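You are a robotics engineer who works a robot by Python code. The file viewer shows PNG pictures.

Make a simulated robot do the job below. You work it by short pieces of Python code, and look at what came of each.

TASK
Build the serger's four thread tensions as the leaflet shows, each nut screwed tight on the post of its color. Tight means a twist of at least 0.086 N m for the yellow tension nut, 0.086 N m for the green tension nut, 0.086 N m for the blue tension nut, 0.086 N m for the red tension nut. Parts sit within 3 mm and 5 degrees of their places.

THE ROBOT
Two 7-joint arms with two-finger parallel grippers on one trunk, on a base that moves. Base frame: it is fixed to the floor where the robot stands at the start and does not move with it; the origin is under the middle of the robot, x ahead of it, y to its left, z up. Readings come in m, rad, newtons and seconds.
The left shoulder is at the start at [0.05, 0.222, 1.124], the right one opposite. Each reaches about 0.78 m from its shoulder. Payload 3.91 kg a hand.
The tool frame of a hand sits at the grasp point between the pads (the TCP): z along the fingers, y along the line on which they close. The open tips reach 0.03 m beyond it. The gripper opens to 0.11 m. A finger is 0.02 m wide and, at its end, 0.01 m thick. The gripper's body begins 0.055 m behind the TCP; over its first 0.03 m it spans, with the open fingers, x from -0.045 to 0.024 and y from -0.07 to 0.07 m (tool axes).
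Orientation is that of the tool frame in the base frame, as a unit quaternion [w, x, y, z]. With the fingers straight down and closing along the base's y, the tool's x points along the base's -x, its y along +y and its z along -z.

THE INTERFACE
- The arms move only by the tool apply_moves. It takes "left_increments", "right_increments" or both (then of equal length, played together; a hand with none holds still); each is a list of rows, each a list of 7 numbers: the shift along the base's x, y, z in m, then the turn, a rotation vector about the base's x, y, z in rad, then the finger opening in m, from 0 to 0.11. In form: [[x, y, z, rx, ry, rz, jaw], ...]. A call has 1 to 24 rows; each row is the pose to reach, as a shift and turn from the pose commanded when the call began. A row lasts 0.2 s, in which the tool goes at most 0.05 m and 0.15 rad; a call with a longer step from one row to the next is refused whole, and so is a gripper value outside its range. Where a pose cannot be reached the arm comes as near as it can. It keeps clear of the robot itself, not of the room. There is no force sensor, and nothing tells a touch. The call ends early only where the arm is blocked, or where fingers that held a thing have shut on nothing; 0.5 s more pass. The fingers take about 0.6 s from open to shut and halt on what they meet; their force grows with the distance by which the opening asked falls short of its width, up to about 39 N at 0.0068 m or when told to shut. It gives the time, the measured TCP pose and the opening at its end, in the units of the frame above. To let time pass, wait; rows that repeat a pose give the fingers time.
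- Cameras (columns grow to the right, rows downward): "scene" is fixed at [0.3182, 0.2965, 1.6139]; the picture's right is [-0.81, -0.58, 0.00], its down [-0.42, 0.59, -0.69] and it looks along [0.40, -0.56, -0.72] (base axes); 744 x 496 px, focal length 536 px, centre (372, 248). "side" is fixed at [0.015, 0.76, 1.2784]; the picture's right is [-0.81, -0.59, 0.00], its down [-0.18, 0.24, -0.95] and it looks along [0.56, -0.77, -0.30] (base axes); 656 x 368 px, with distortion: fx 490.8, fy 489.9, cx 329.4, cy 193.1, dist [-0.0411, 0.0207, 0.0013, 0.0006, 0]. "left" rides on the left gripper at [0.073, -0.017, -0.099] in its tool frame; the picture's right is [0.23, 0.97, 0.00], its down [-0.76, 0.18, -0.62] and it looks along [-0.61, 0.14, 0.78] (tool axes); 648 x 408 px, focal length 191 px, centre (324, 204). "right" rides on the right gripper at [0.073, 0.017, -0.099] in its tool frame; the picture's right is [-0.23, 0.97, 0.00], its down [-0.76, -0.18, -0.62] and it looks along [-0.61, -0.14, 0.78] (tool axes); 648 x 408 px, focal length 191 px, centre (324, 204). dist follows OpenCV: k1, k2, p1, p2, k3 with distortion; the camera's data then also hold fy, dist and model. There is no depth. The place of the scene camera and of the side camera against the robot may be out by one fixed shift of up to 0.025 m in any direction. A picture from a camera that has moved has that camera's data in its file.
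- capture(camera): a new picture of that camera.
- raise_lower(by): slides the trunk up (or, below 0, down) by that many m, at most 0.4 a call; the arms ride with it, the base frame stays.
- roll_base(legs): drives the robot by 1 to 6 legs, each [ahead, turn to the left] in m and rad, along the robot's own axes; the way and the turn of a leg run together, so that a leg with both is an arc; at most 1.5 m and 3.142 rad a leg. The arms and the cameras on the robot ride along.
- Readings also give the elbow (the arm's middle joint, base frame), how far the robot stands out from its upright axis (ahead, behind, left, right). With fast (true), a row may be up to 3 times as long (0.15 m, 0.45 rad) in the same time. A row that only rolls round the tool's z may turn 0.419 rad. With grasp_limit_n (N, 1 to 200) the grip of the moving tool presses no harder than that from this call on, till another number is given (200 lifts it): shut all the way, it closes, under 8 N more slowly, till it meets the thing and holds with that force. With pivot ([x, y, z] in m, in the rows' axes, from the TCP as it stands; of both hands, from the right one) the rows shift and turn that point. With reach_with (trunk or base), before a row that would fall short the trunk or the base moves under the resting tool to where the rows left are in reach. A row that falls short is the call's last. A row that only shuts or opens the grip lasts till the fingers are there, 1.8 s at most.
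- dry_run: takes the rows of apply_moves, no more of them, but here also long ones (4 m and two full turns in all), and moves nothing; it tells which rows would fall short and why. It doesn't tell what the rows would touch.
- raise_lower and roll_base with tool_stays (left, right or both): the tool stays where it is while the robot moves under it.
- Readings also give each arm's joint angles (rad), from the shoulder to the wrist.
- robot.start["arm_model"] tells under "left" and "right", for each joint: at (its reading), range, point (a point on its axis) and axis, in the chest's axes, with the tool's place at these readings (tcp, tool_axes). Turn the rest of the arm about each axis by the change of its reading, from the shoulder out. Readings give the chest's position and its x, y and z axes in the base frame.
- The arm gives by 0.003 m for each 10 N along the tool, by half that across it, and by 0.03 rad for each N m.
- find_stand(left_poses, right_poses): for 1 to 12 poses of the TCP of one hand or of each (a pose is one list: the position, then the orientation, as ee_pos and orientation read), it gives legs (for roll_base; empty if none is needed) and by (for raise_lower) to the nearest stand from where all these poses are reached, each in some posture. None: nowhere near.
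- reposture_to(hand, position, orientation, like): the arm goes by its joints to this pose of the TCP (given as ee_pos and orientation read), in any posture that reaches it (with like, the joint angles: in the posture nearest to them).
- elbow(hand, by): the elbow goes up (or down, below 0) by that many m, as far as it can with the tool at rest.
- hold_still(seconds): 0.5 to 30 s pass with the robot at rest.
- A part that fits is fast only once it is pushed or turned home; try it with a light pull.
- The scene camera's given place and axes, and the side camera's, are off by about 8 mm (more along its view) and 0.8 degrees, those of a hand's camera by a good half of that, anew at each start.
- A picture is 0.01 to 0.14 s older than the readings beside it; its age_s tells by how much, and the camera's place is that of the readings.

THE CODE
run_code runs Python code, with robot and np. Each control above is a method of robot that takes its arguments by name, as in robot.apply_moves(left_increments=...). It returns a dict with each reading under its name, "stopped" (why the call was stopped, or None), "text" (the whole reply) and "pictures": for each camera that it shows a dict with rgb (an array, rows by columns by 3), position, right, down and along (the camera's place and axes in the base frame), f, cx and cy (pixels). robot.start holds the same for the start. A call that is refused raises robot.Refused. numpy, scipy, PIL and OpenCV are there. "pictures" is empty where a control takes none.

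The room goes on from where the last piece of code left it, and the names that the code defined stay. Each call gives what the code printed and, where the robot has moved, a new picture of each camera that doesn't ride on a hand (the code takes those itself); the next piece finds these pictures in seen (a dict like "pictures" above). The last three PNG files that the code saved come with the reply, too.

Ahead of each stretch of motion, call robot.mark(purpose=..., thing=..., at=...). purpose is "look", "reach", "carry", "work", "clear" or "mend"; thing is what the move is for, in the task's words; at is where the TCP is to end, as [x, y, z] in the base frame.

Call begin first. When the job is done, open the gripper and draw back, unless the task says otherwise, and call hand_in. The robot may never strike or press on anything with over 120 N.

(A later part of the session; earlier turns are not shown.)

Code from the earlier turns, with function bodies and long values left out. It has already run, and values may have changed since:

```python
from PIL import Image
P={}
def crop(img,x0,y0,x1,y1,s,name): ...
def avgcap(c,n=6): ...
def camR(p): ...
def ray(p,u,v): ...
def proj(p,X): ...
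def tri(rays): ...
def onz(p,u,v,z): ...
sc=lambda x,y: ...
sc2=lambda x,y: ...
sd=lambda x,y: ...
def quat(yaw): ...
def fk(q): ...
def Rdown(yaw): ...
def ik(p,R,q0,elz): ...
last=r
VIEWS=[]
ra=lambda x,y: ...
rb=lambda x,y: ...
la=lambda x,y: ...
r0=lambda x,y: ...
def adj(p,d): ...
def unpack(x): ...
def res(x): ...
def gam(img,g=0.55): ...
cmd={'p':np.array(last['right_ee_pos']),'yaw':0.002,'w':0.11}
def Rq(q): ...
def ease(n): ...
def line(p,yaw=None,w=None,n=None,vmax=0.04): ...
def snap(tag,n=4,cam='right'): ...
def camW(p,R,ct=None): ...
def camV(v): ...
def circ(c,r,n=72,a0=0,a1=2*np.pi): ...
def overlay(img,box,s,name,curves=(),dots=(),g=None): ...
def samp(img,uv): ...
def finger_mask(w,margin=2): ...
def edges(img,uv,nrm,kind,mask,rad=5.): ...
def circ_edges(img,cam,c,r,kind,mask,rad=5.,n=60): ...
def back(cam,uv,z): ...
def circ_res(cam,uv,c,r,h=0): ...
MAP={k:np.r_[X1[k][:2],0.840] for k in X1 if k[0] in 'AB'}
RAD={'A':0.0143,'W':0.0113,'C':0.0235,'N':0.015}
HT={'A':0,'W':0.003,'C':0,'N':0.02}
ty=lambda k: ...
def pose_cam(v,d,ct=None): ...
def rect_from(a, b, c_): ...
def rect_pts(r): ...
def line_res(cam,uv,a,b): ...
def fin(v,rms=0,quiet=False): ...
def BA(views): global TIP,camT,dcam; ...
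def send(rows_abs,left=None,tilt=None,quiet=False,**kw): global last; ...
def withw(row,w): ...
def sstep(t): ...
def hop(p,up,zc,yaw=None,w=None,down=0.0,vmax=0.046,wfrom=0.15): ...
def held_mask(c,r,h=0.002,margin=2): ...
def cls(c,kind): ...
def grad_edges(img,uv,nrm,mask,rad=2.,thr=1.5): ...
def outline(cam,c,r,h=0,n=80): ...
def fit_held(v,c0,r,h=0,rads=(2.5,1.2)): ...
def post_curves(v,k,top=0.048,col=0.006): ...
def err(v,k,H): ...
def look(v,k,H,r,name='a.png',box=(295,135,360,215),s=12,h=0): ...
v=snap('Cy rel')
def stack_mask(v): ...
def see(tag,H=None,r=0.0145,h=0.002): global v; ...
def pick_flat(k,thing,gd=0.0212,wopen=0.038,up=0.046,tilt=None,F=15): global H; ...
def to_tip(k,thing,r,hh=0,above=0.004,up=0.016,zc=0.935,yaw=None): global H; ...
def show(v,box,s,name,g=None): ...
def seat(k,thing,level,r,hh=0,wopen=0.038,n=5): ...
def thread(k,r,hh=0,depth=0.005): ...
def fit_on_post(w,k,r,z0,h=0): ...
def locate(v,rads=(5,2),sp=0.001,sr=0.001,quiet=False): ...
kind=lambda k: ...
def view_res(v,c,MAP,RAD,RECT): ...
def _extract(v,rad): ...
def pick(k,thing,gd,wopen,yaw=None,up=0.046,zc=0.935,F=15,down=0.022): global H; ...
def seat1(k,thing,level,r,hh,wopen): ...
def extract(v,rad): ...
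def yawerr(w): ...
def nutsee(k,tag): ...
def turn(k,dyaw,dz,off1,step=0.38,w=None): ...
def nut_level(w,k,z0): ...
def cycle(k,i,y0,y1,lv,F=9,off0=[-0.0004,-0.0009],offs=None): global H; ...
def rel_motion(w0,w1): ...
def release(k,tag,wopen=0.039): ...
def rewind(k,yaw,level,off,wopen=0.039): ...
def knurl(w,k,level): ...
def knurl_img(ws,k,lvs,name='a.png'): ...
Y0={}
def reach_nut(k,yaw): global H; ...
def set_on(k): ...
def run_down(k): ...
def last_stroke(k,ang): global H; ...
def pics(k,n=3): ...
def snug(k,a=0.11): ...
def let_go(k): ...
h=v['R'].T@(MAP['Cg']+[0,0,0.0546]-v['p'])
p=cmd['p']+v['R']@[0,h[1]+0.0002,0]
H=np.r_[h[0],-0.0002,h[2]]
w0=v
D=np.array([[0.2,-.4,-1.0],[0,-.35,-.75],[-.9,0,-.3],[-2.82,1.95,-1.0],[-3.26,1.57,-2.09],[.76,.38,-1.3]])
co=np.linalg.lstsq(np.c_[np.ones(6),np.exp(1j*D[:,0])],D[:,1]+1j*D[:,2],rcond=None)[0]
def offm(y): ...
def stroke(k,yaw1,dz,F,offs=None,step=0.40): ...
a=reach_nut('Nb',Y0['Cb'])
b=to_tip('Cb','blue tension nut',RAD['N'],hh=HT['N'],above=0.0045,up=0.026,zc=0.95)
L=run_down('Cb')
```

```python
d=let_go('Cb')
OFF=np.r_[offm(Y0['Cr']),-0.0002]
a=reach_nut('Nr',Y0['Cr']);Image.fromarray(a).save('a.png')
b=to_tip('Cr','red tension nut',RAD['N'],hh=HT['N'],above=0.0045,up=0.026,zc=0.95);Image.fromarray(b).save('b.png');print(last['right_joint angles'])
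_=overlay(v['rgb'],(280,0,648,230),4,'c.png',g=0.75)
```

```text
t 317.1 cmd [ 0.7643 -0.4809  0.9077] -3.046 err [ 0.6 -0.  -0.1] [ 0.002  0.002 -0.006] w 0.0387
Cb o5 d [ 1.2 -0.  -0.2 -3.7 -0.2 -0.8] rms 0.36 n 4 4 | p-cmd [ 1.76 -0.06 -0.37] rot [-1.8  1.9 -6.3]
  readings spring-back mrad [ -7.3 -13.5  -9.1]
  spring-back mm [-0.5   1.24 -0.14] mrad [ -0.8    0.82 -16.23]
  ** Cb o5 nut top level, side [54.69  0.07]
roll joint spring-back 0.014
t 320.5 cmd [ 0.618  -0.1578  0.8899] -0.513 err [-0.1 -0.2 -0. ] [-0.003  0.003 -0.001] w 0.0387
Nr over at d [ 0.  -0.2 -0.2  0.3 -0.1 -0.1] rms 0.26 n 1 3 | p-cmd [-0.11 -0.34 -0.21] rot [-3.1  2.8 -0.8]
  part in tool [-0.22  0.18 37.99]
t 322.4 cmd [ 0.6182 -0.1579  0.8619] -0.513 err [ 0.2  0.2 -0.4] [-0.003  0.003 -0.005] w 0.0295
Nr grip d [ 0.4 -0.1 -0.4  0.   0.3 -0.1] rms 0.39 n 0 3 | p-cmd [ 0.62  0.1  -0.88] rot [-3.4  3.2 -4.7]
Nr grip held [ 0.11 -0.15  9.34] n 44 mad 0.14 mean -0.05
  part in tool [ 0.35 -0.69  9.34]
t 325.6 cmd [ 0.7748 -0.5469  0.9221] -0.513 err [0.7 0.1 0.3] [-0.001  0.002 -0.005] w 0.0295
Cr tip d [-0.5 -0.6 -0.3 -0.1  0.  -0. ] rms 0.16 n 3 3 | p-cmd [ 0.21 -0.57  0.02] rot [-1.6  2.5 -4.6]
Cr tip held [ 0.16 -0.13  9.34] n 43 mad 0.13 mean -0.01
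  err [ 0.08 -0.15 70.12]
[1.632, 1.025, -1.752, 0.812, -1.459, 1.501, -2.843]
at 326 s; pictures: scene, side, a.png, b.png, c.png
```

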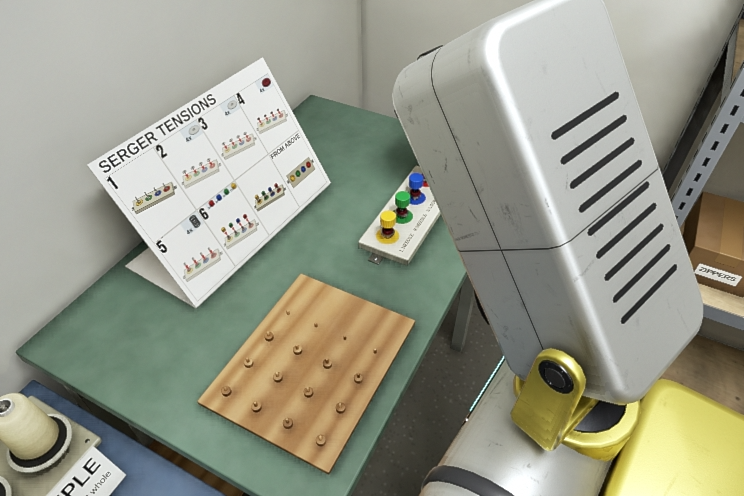

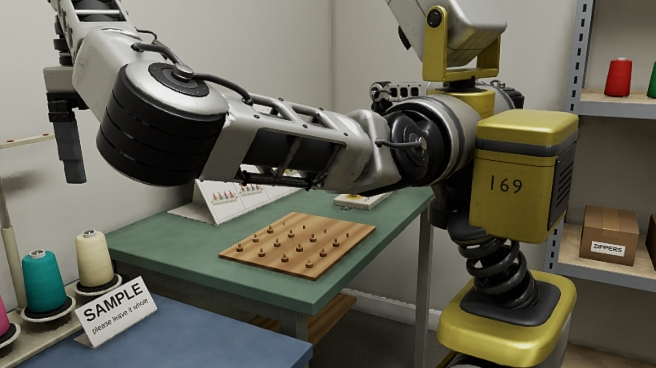

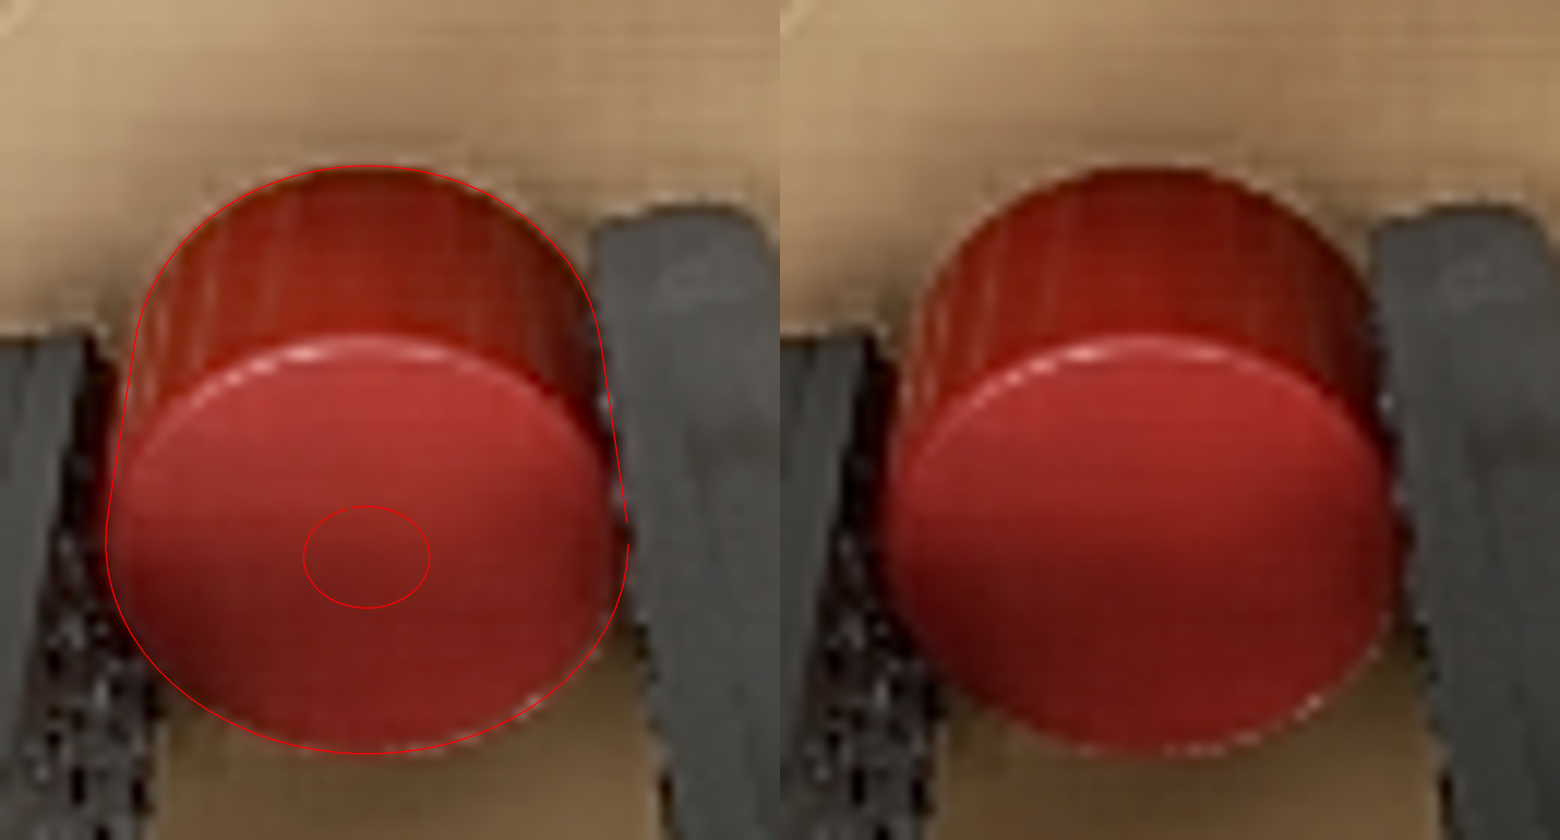

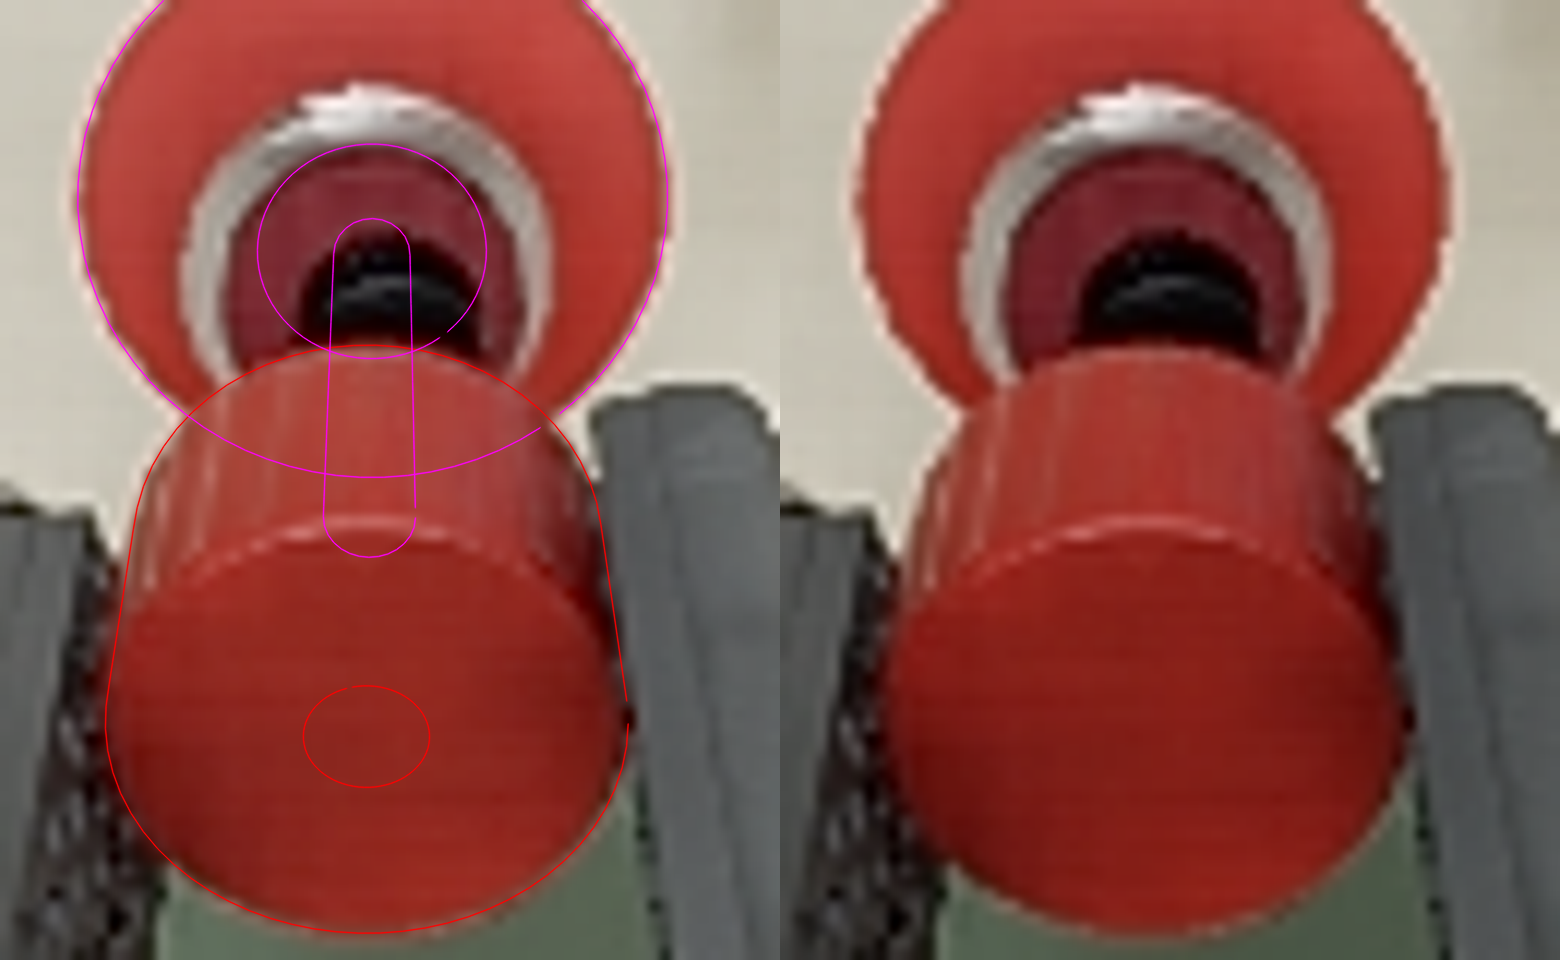

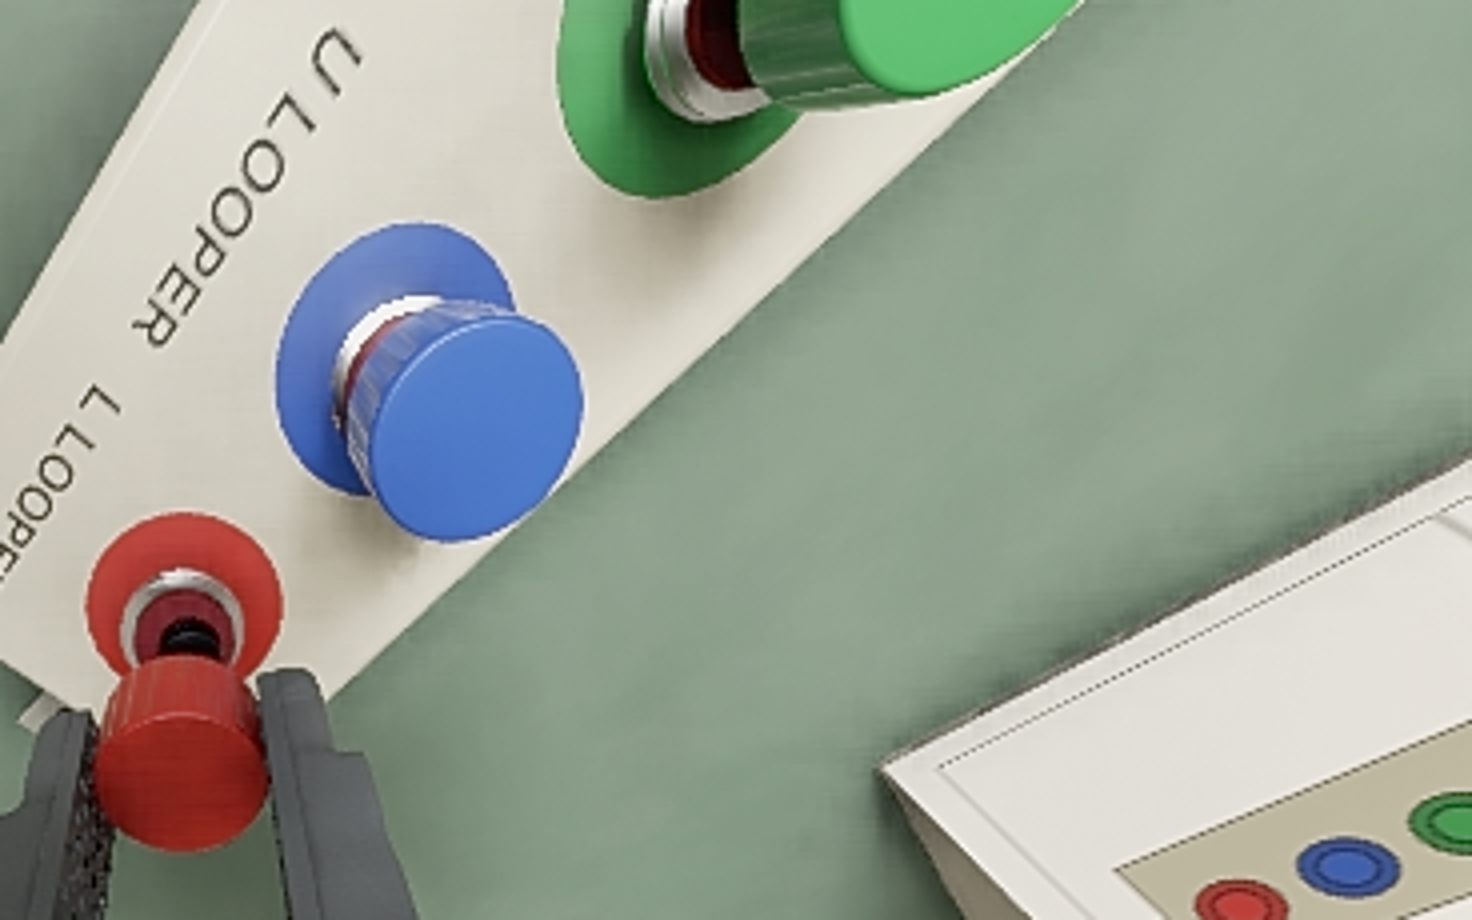

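```python
_rewind=rewind
def rewind(k,yaw,level,off,wopen=0.039): _rewind(k,yaw,level,offm(yaw)+[-0.0001,0.0002],wopen)
set_on('Cr');L=run_down('Cr');assert L[-1]<0.0556
last_stroke('Cr',2.75);snug('Cr');pics('Cr',3)
```

```text
t 327.1 cmd [ 0.7748 -0.5467  0.9091] -0.513 err [ 1.  -1.6  3. ] [-0.004 -0.001 -0.007] w 0.0295
Cr on d [-1.1  1.2 -1.1 -0.1  0.1  0.2] rms 0.18 n 3 3 | p-cmd [-0.04 -0.36  1.84] rot [-4.5 -0.8 -6.3]
Cr on held [ 0.18 -0.18  9.34] n 44 mad 0.14 mean -0.0
  >> nut xy,top level [-0.21  0.16 59.02] pushed back mm 2.04 slid in grip mm -0.03 yaw lag mrad [-5.1 -6.3 -4.1]
  ** Cr on nut top level, side [58.62 -0.05]
t 330.7 cmd [ 0.7751 -0.5463  0.9077] -6.233 err [0.7 0.6 2.3] [-0.004 -0.    -0.   ] w 0.0295
Cr s1 d [-1.1 -1.3  0.2 -0.2  0.1 -0.1] rms 0.24 n 4 3 | p-cmd [-0.38 -0.76  2.49] rot [-4.2 -0.  -0.3]
Cr s1 held [ 0.19 -0.22  9.34] n 46 mad 0.1 mean -0.03
  >> nut xy,top level [-0.14  0.09 58.28] pushed back mm 2.69 slid in grip mm -0.05 yaw lag mrad [-3.6 -0.3 -1. ]
  ** Cr s1 nut top level, side [58.06 -0.  ]
t 334.6 cmd [ 0.7744 -0.5467  0.9112] -0.513 err [-1.2 -0.5  0.1] [0.001 0.002 0.006] w 0.0397
Cr back1 d [ 0.9  0.5  0.1  0.1  0.  -0.9] rms 0.19 n 3 3 | p-cmd [-0.33  0.01  0.21] rot [0.7 1.9 4.7]
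  ** Cr back1 nut top level, side [58.22  0.2 ]
  in tool [-0.88 -0.24 10.54]
t 339.0 cmd [ 0.7741 -0.5463  0.91  ] -6.233 err [ 0.5 -0.1  0.6] [-0.004  0.002 -0.   ] w 0.0288
Cr s2 d [-1.  -0.8 -0.2 -0.8  0.1  1.5] rms 0.22 n 4 2 | p-cmd [-0.49 -0.88  0.4 ] rot [-4.8  2.   1.3]
Cr s2 held [-0.93 -0.15 10.54] n 44 mad 0.1 mean -0.0
  >> nut xy,top level [-0.27 -0.04 57.21] pushed back mm 0.6 slid in grip mm 0.09 yaw lag mrad [-0.3  1.3  1.3]
  ** Cr s2 nut top level, side [56.88 -0.1 ]
LEVELS [58.06 56.88]
t 342.8 cmd [ 0.7744 -0.5467  0.91  ] -0.513 err [0.6 0.2 0.4] [-0.001  0.004  0.004] w 0.039
Cr back2 d [-0.3 -0.2 -0.3  0.1  0.1 -1.4] rms 0.22 n 3 3 | p-cmd [0.24 0.03 0.05] rot [-0.8  4.4  2.2]
  ** Cr back2 nut top level, side [57.39  0.19]
  in tool [-0.41 -0.51 10.04]
t 347.3 cmd [ 0.7745 -0.5463  0.9088] -6.233 err [ 0.1 -0.6 -0.6] [ 0.     0.    -0.006] w 0.029
Cr s3 d [-0.4 -0.4  0.6 -0.5  0.1 -1.2] rms 0.23 n 4 2 | p-cmd [-0.31 -0.96  0.03] rot [-0.5  0.1 -7.4]
Cr s3 held [-0.43 -0.17 10.04] n 45 mad 0.08 mean -0.02
  >> nut xy,top level [-0.07 -0.08 56.16] pushed back mm 0.23 slid in grip mm 0.03 yaw lag mrad [-6.8 -7.4 -7.5]
  ** Cr s3 nut top level, side [56.09 -0.1 ]
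LEVELS [58.06 56.88 56.09]
t 351.1 cmd [ 0.7744 -0.5467  0.9092] -0.513 err [-0.3 -0.7 -0.9] [-0.004 -0.001 -0.001] w 0.039
Cr back3 d [-0.2  0.3  0.8  0.   0.1 -0.4] rms 0.16 n 3 3 | p-cmd [-0.48 -0.33 -0.15] rot [-4.3 -0.9 -1.1]
  ** Cr back3 nut top level, side [56.32  0.25]
  in tool [-0.79  0.16 10.13]
t 355.9 cmd [ 0.7742 -0.5463  0.908 ] -6.233 err [ 0.6 -0.7 -0.8] [ 0.002  0.002 -0.002] w 0.0297
Cr s4 d [-0.8 -0.3  0.9 -0.2  0.1 -0.7] rms 0.19 n 4 2 | p-cmd [-0.17 -0.95  0.05] rot [ 1.7  2.1 -2.8]
Cr s4 held [-0.71 -0.19 10.13] n 46 mad 0.11 mean -0.01
  >> nut xy,top level [ 0.05 -0.04 55.31] pushed back mm 0.25 slid in grip mm -0.13 yaw lag mrad [-2.6 -2.8 -0.9]
  ** Cr s4 nut top level, side [55.23  0.  ]
LEVELS [58.06 56.88 56.09 55.23]
t 359.8 cmd [ 0.7744 -0.5467  0.9081] -0.513 err [ 0.4 -0.4 -0.6] [-0.003  0.003 -0.001] w 0.0392
Cr back4 d [-0.5  0.5  0.9  0.   0.1 -0.2] rms 0.16 n 3 3 | p-cmd [-0.14  0.11  0.28] rot [-3.4  3.  -0.9]
  ** Cr back4 nut top level, side [55.41  0.2 ]
[-0.7493 -0.3751 10.3669]
t 362.9 cmd [ 0.7738 -0.546   0.9077] -3.263 err [ 0.6 -1.  -0.6] [-0.    -0.002 -0.001] w 0.0298
Cr s5a d [ 1.3 -0.6  0.8 -0.6 -0.   0.1] rms 0.31 n 4 4 | p-cmd [ 1.94 -1.61  0.14] rot [-0.7 -2.  -0.6]
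Cr s5a held [-0.97 -0.28 10.37] n 45 mad 0.14 mean 0.05
  >> nut xy,top level [ 0.29 -0.01 54.87] pushed back mm 0.34 slid in grip mm 0.35 yaw lag mrad [-1.4 -0.6  0.5]
  ** Cr s5a nut top level, side [54.78 -0.08]
t 363.6 cmd [ 0.7738 -0.546   0.9077] -3.373 err [ 0.8 -1.  -0.6] [ 0.     0.    -0.001] w 0.0299 q [1.625, 1.028, -1.808, 0.826, -1.421, 1.449, 0.019] cz 1.1255
Cr snug d [ 1.3 -0.7  0.5 -0.6 -0.1  0.1] rms 0.38 n 4 4 | p-cmd [ 2.14 -1.67 -0.14] rot [-0.6 -0.1 -1.1]
Cr snug held [-1.15 -0.15 10.37] n 47 mad 0.1 mean 0.03
  >> nut xy,top level [ 0.52  0.01 54.6 ] pushed back mm 0.06 slid in grip mm 0.63 yaw lag mrad [-0.2 -1.1 -0.4]
  ** Cr snug nut top level, side [54.49 -0.1 ]
at 364 s; pictures: scene, side, a.png, b.png
```

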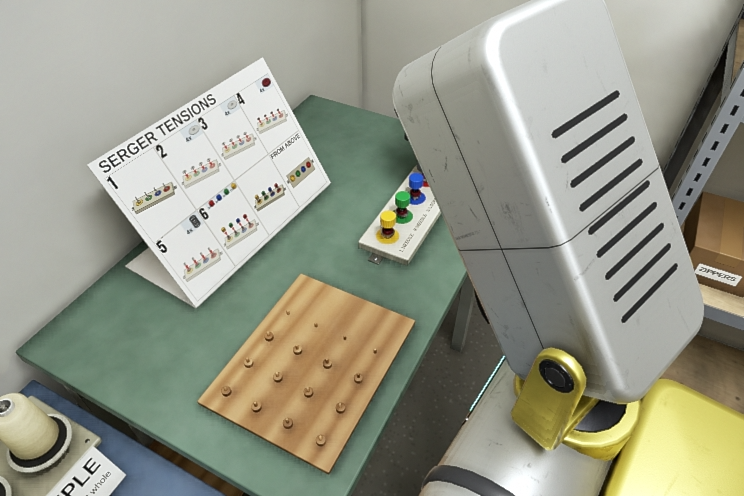

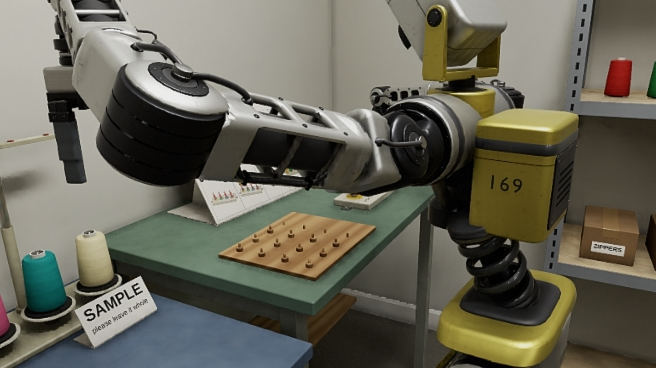

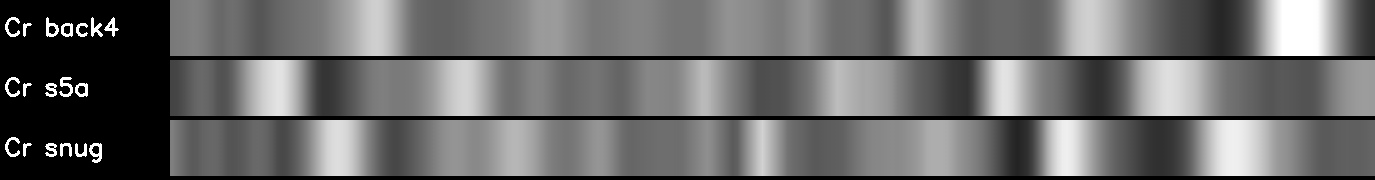

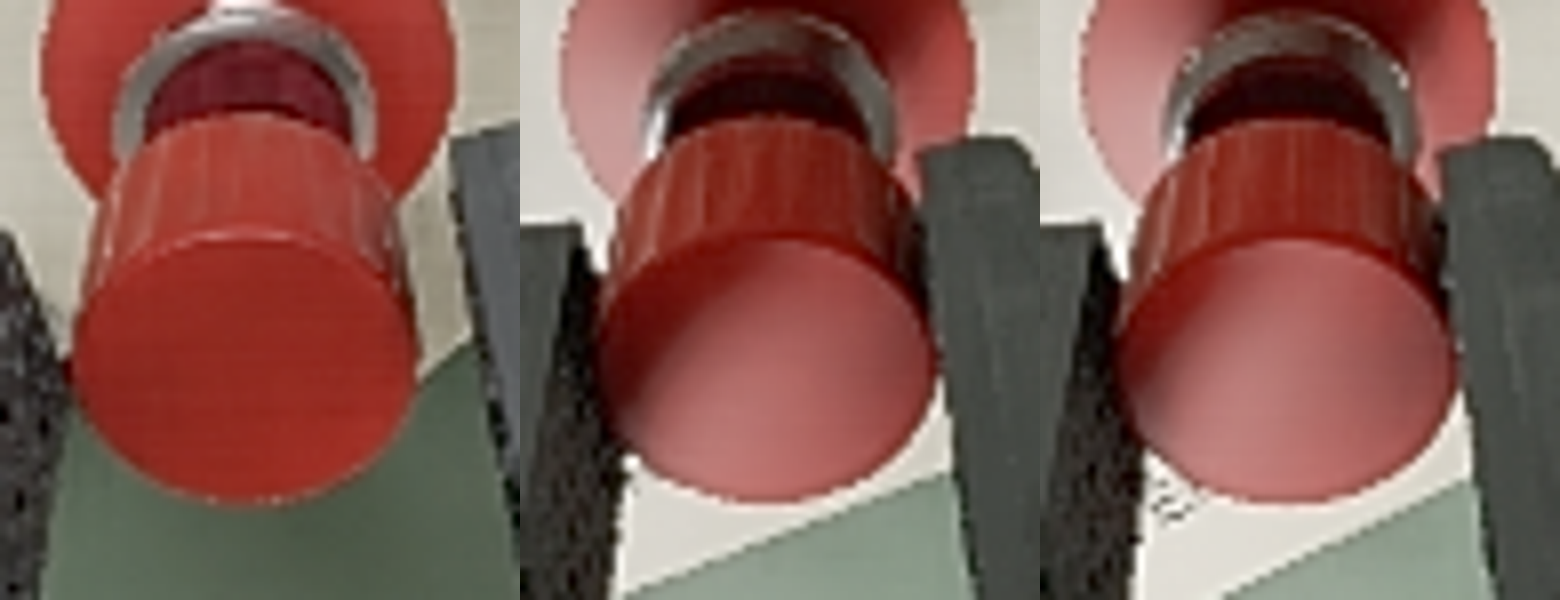

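```python
d=let_go('Cr')
end=np.array([0.68,-0.47,1.02])
robot.mark(purpose="clear",thing="finished thread tensions",at=end.tolist())
send(hop(end,0.035,1.02,w=0.08,vmax=0.04,wfrom=0.25))
vf=snap('final')
VT={w['tag']:w for w in VIEWS}
overlay(VT['Cr s4']['rgb'],(290,60,648,230),4,'a.png',g=0.7)
overlay(VT['Cr o5']['rgb'],(0,120,370,300),4,'b.png',g=0.7)
sf=avgcap('scene',3)
Image.fromarray(np.hstack([overlay(sf['rgb'],(350,155,450,275),8,None),overlay(P['scene']['rgb'],(250,145,325,220),12,None)[:900].repeat(1,0).tolist() and np.pad(overlay(P['scene']['rgb'],(250,145,325,220),12,None),((0,60),(0,0),(0,0)))])).save('c.png')
```

```text
t 364.3 cmd [ 0.7738 -0.546   0.9077] -3.373 err [-0.3 -0.2 -0.7] [ 0.     0.    -0.001] w 0.0383
Cr o5 d [ 2.8 -1.   0.7 -0.8 -0.1 -0.5] rms 0.39 n 4 4 | p-cmd [ 2.52 -1.16 -0.02] rot [-0.8 -0.1 -1.7]
  readings spring-back mrad [-0.4 -0.6  0.9]
  spring-back mm [0.18 0.48 0.13] mrad [-0.07 -1.31 -2.22]
  ** Cr o5 nut top level, side [54.42 -0.14]
roll joint spring-back 0.002
t 366.3 cmd [ 0.68 -0.47  1.02] -3.373 err [-0.4  0.5 -0.5] [-0.005 -0.005 -0.003] w 0.08 q [1.936, 1.384, -1.717, 1.599, -1.503, 1.775, 0.45] cz 1.1255
scene std 0.5582656401821441
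at 366 s; pictures: scene, side, a.png, b.png, c.png
```

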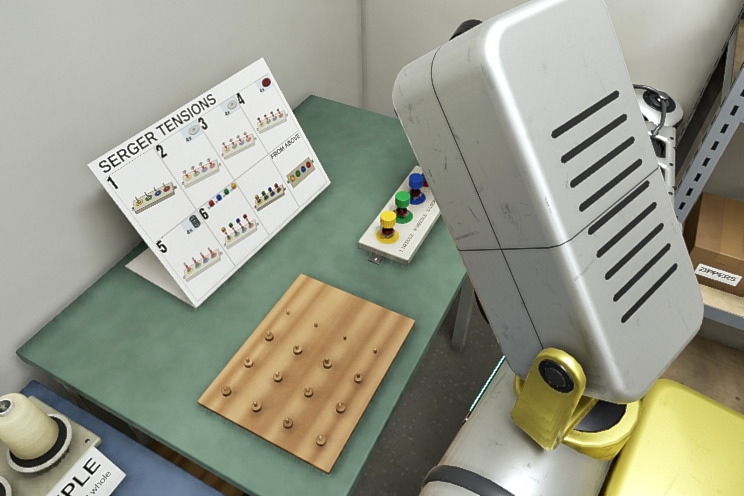

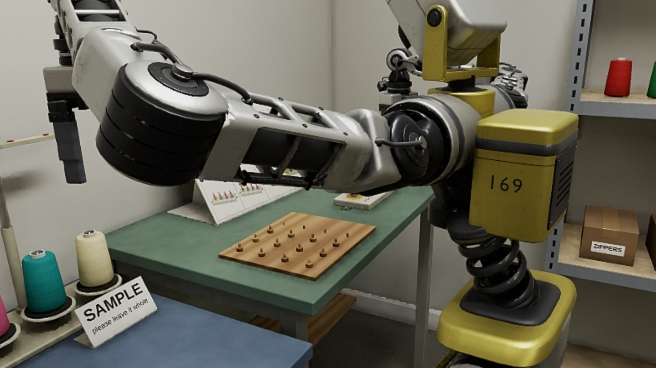

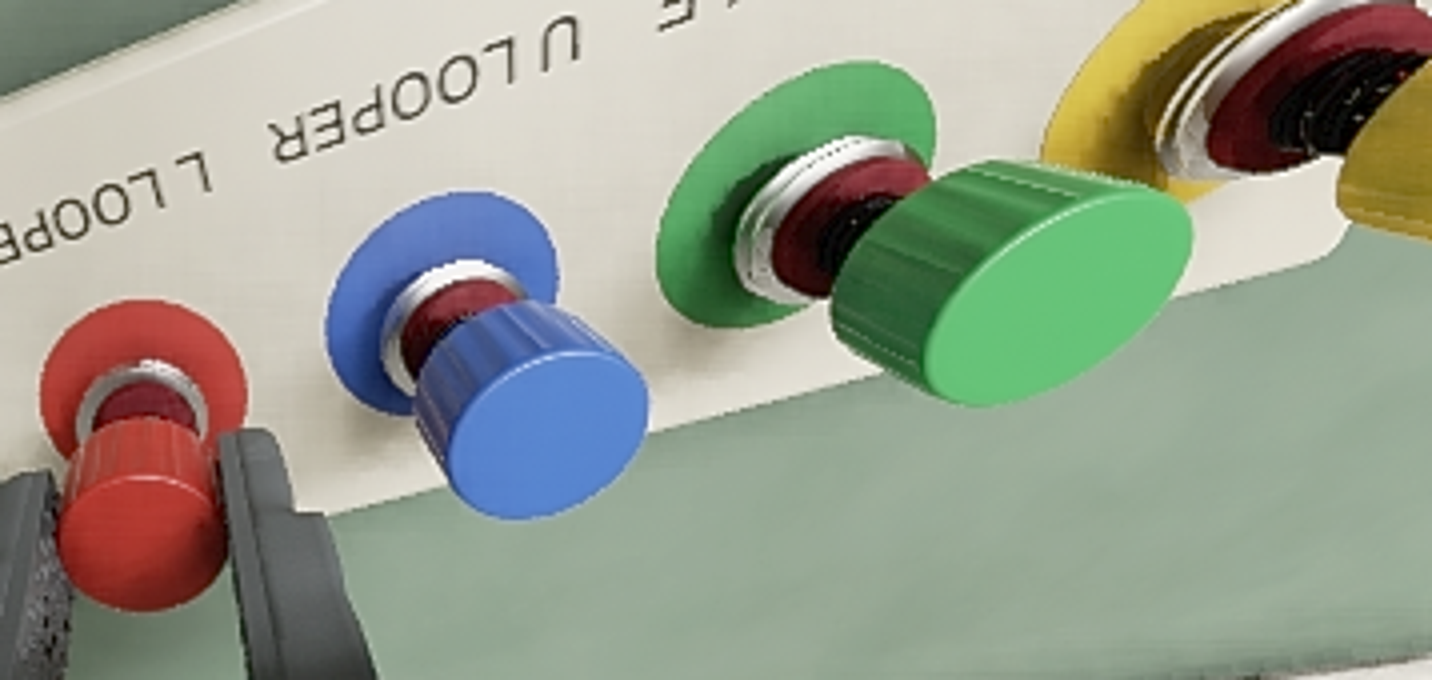

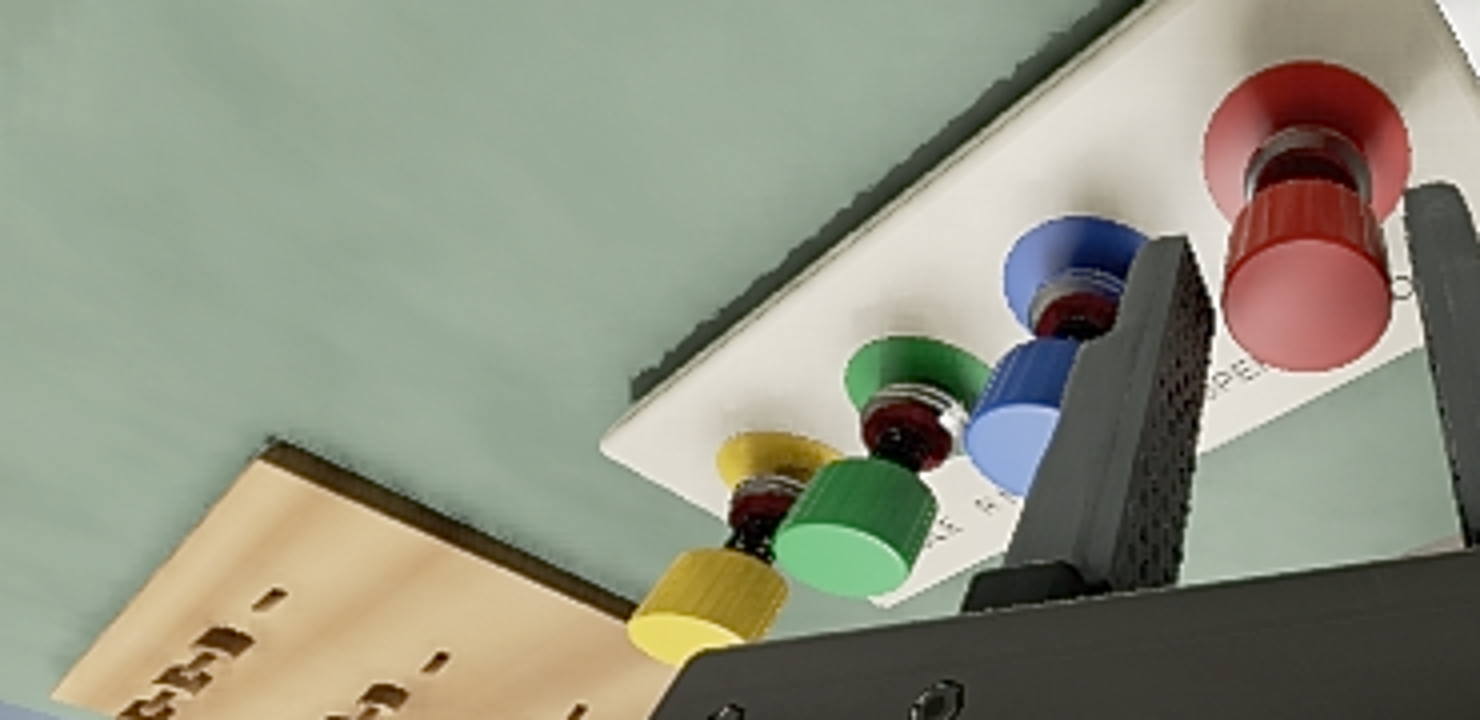

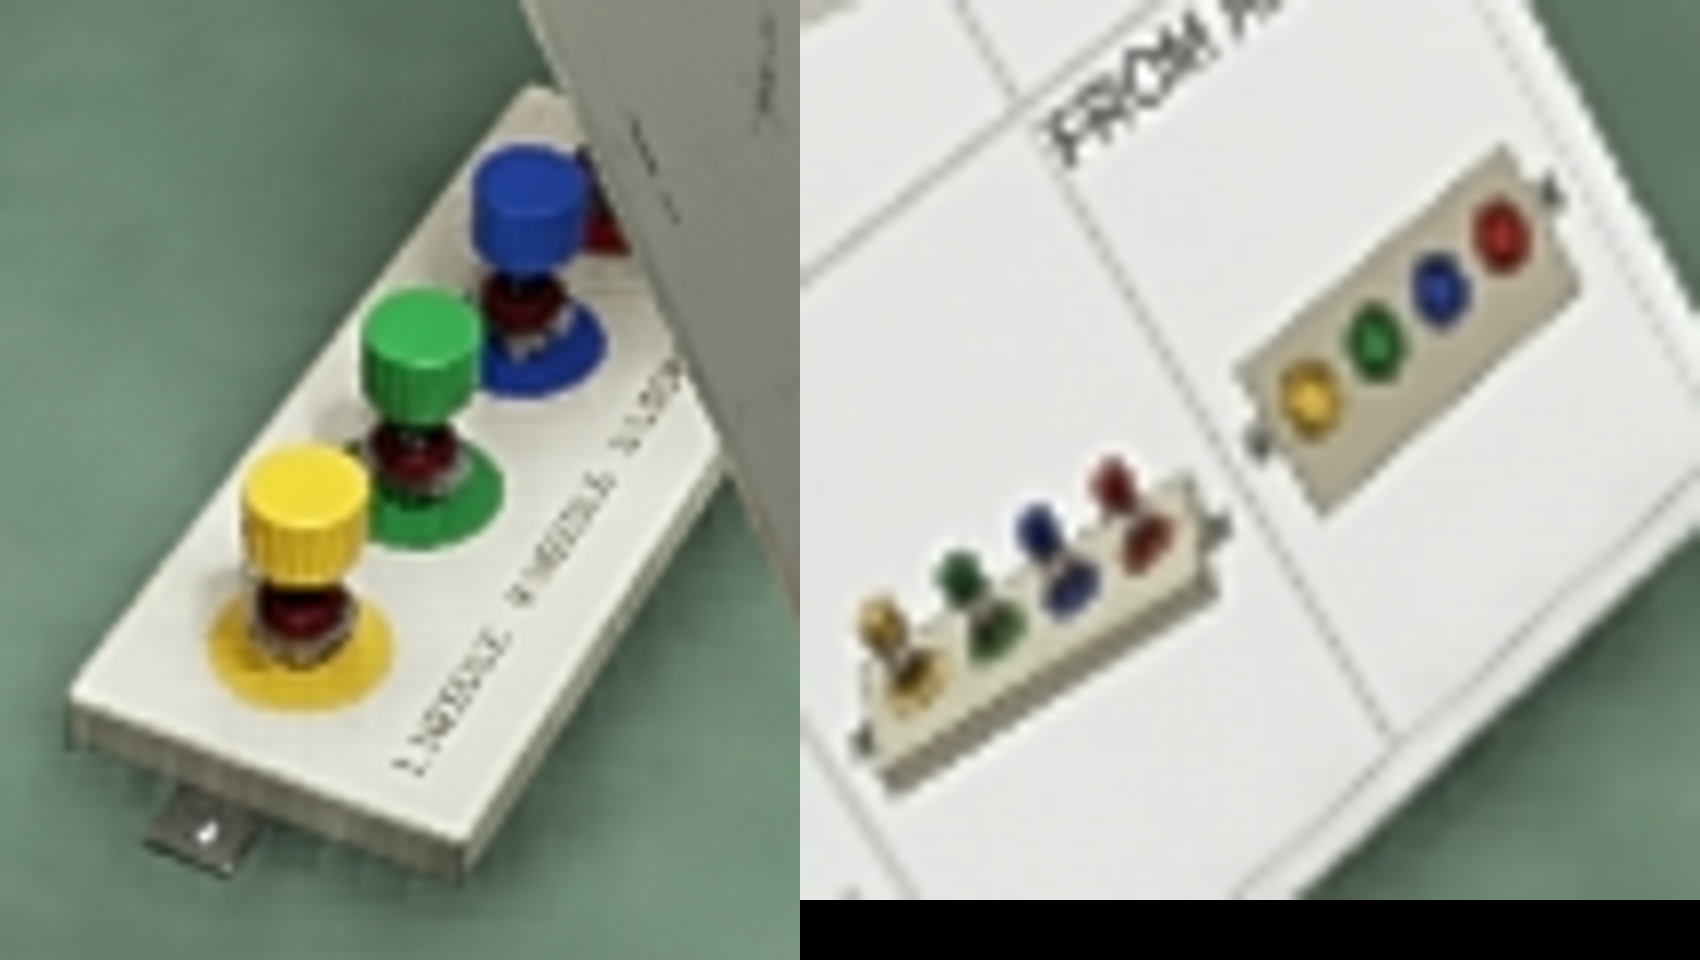

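Request:
hand_in()

```text
Handed in.
```

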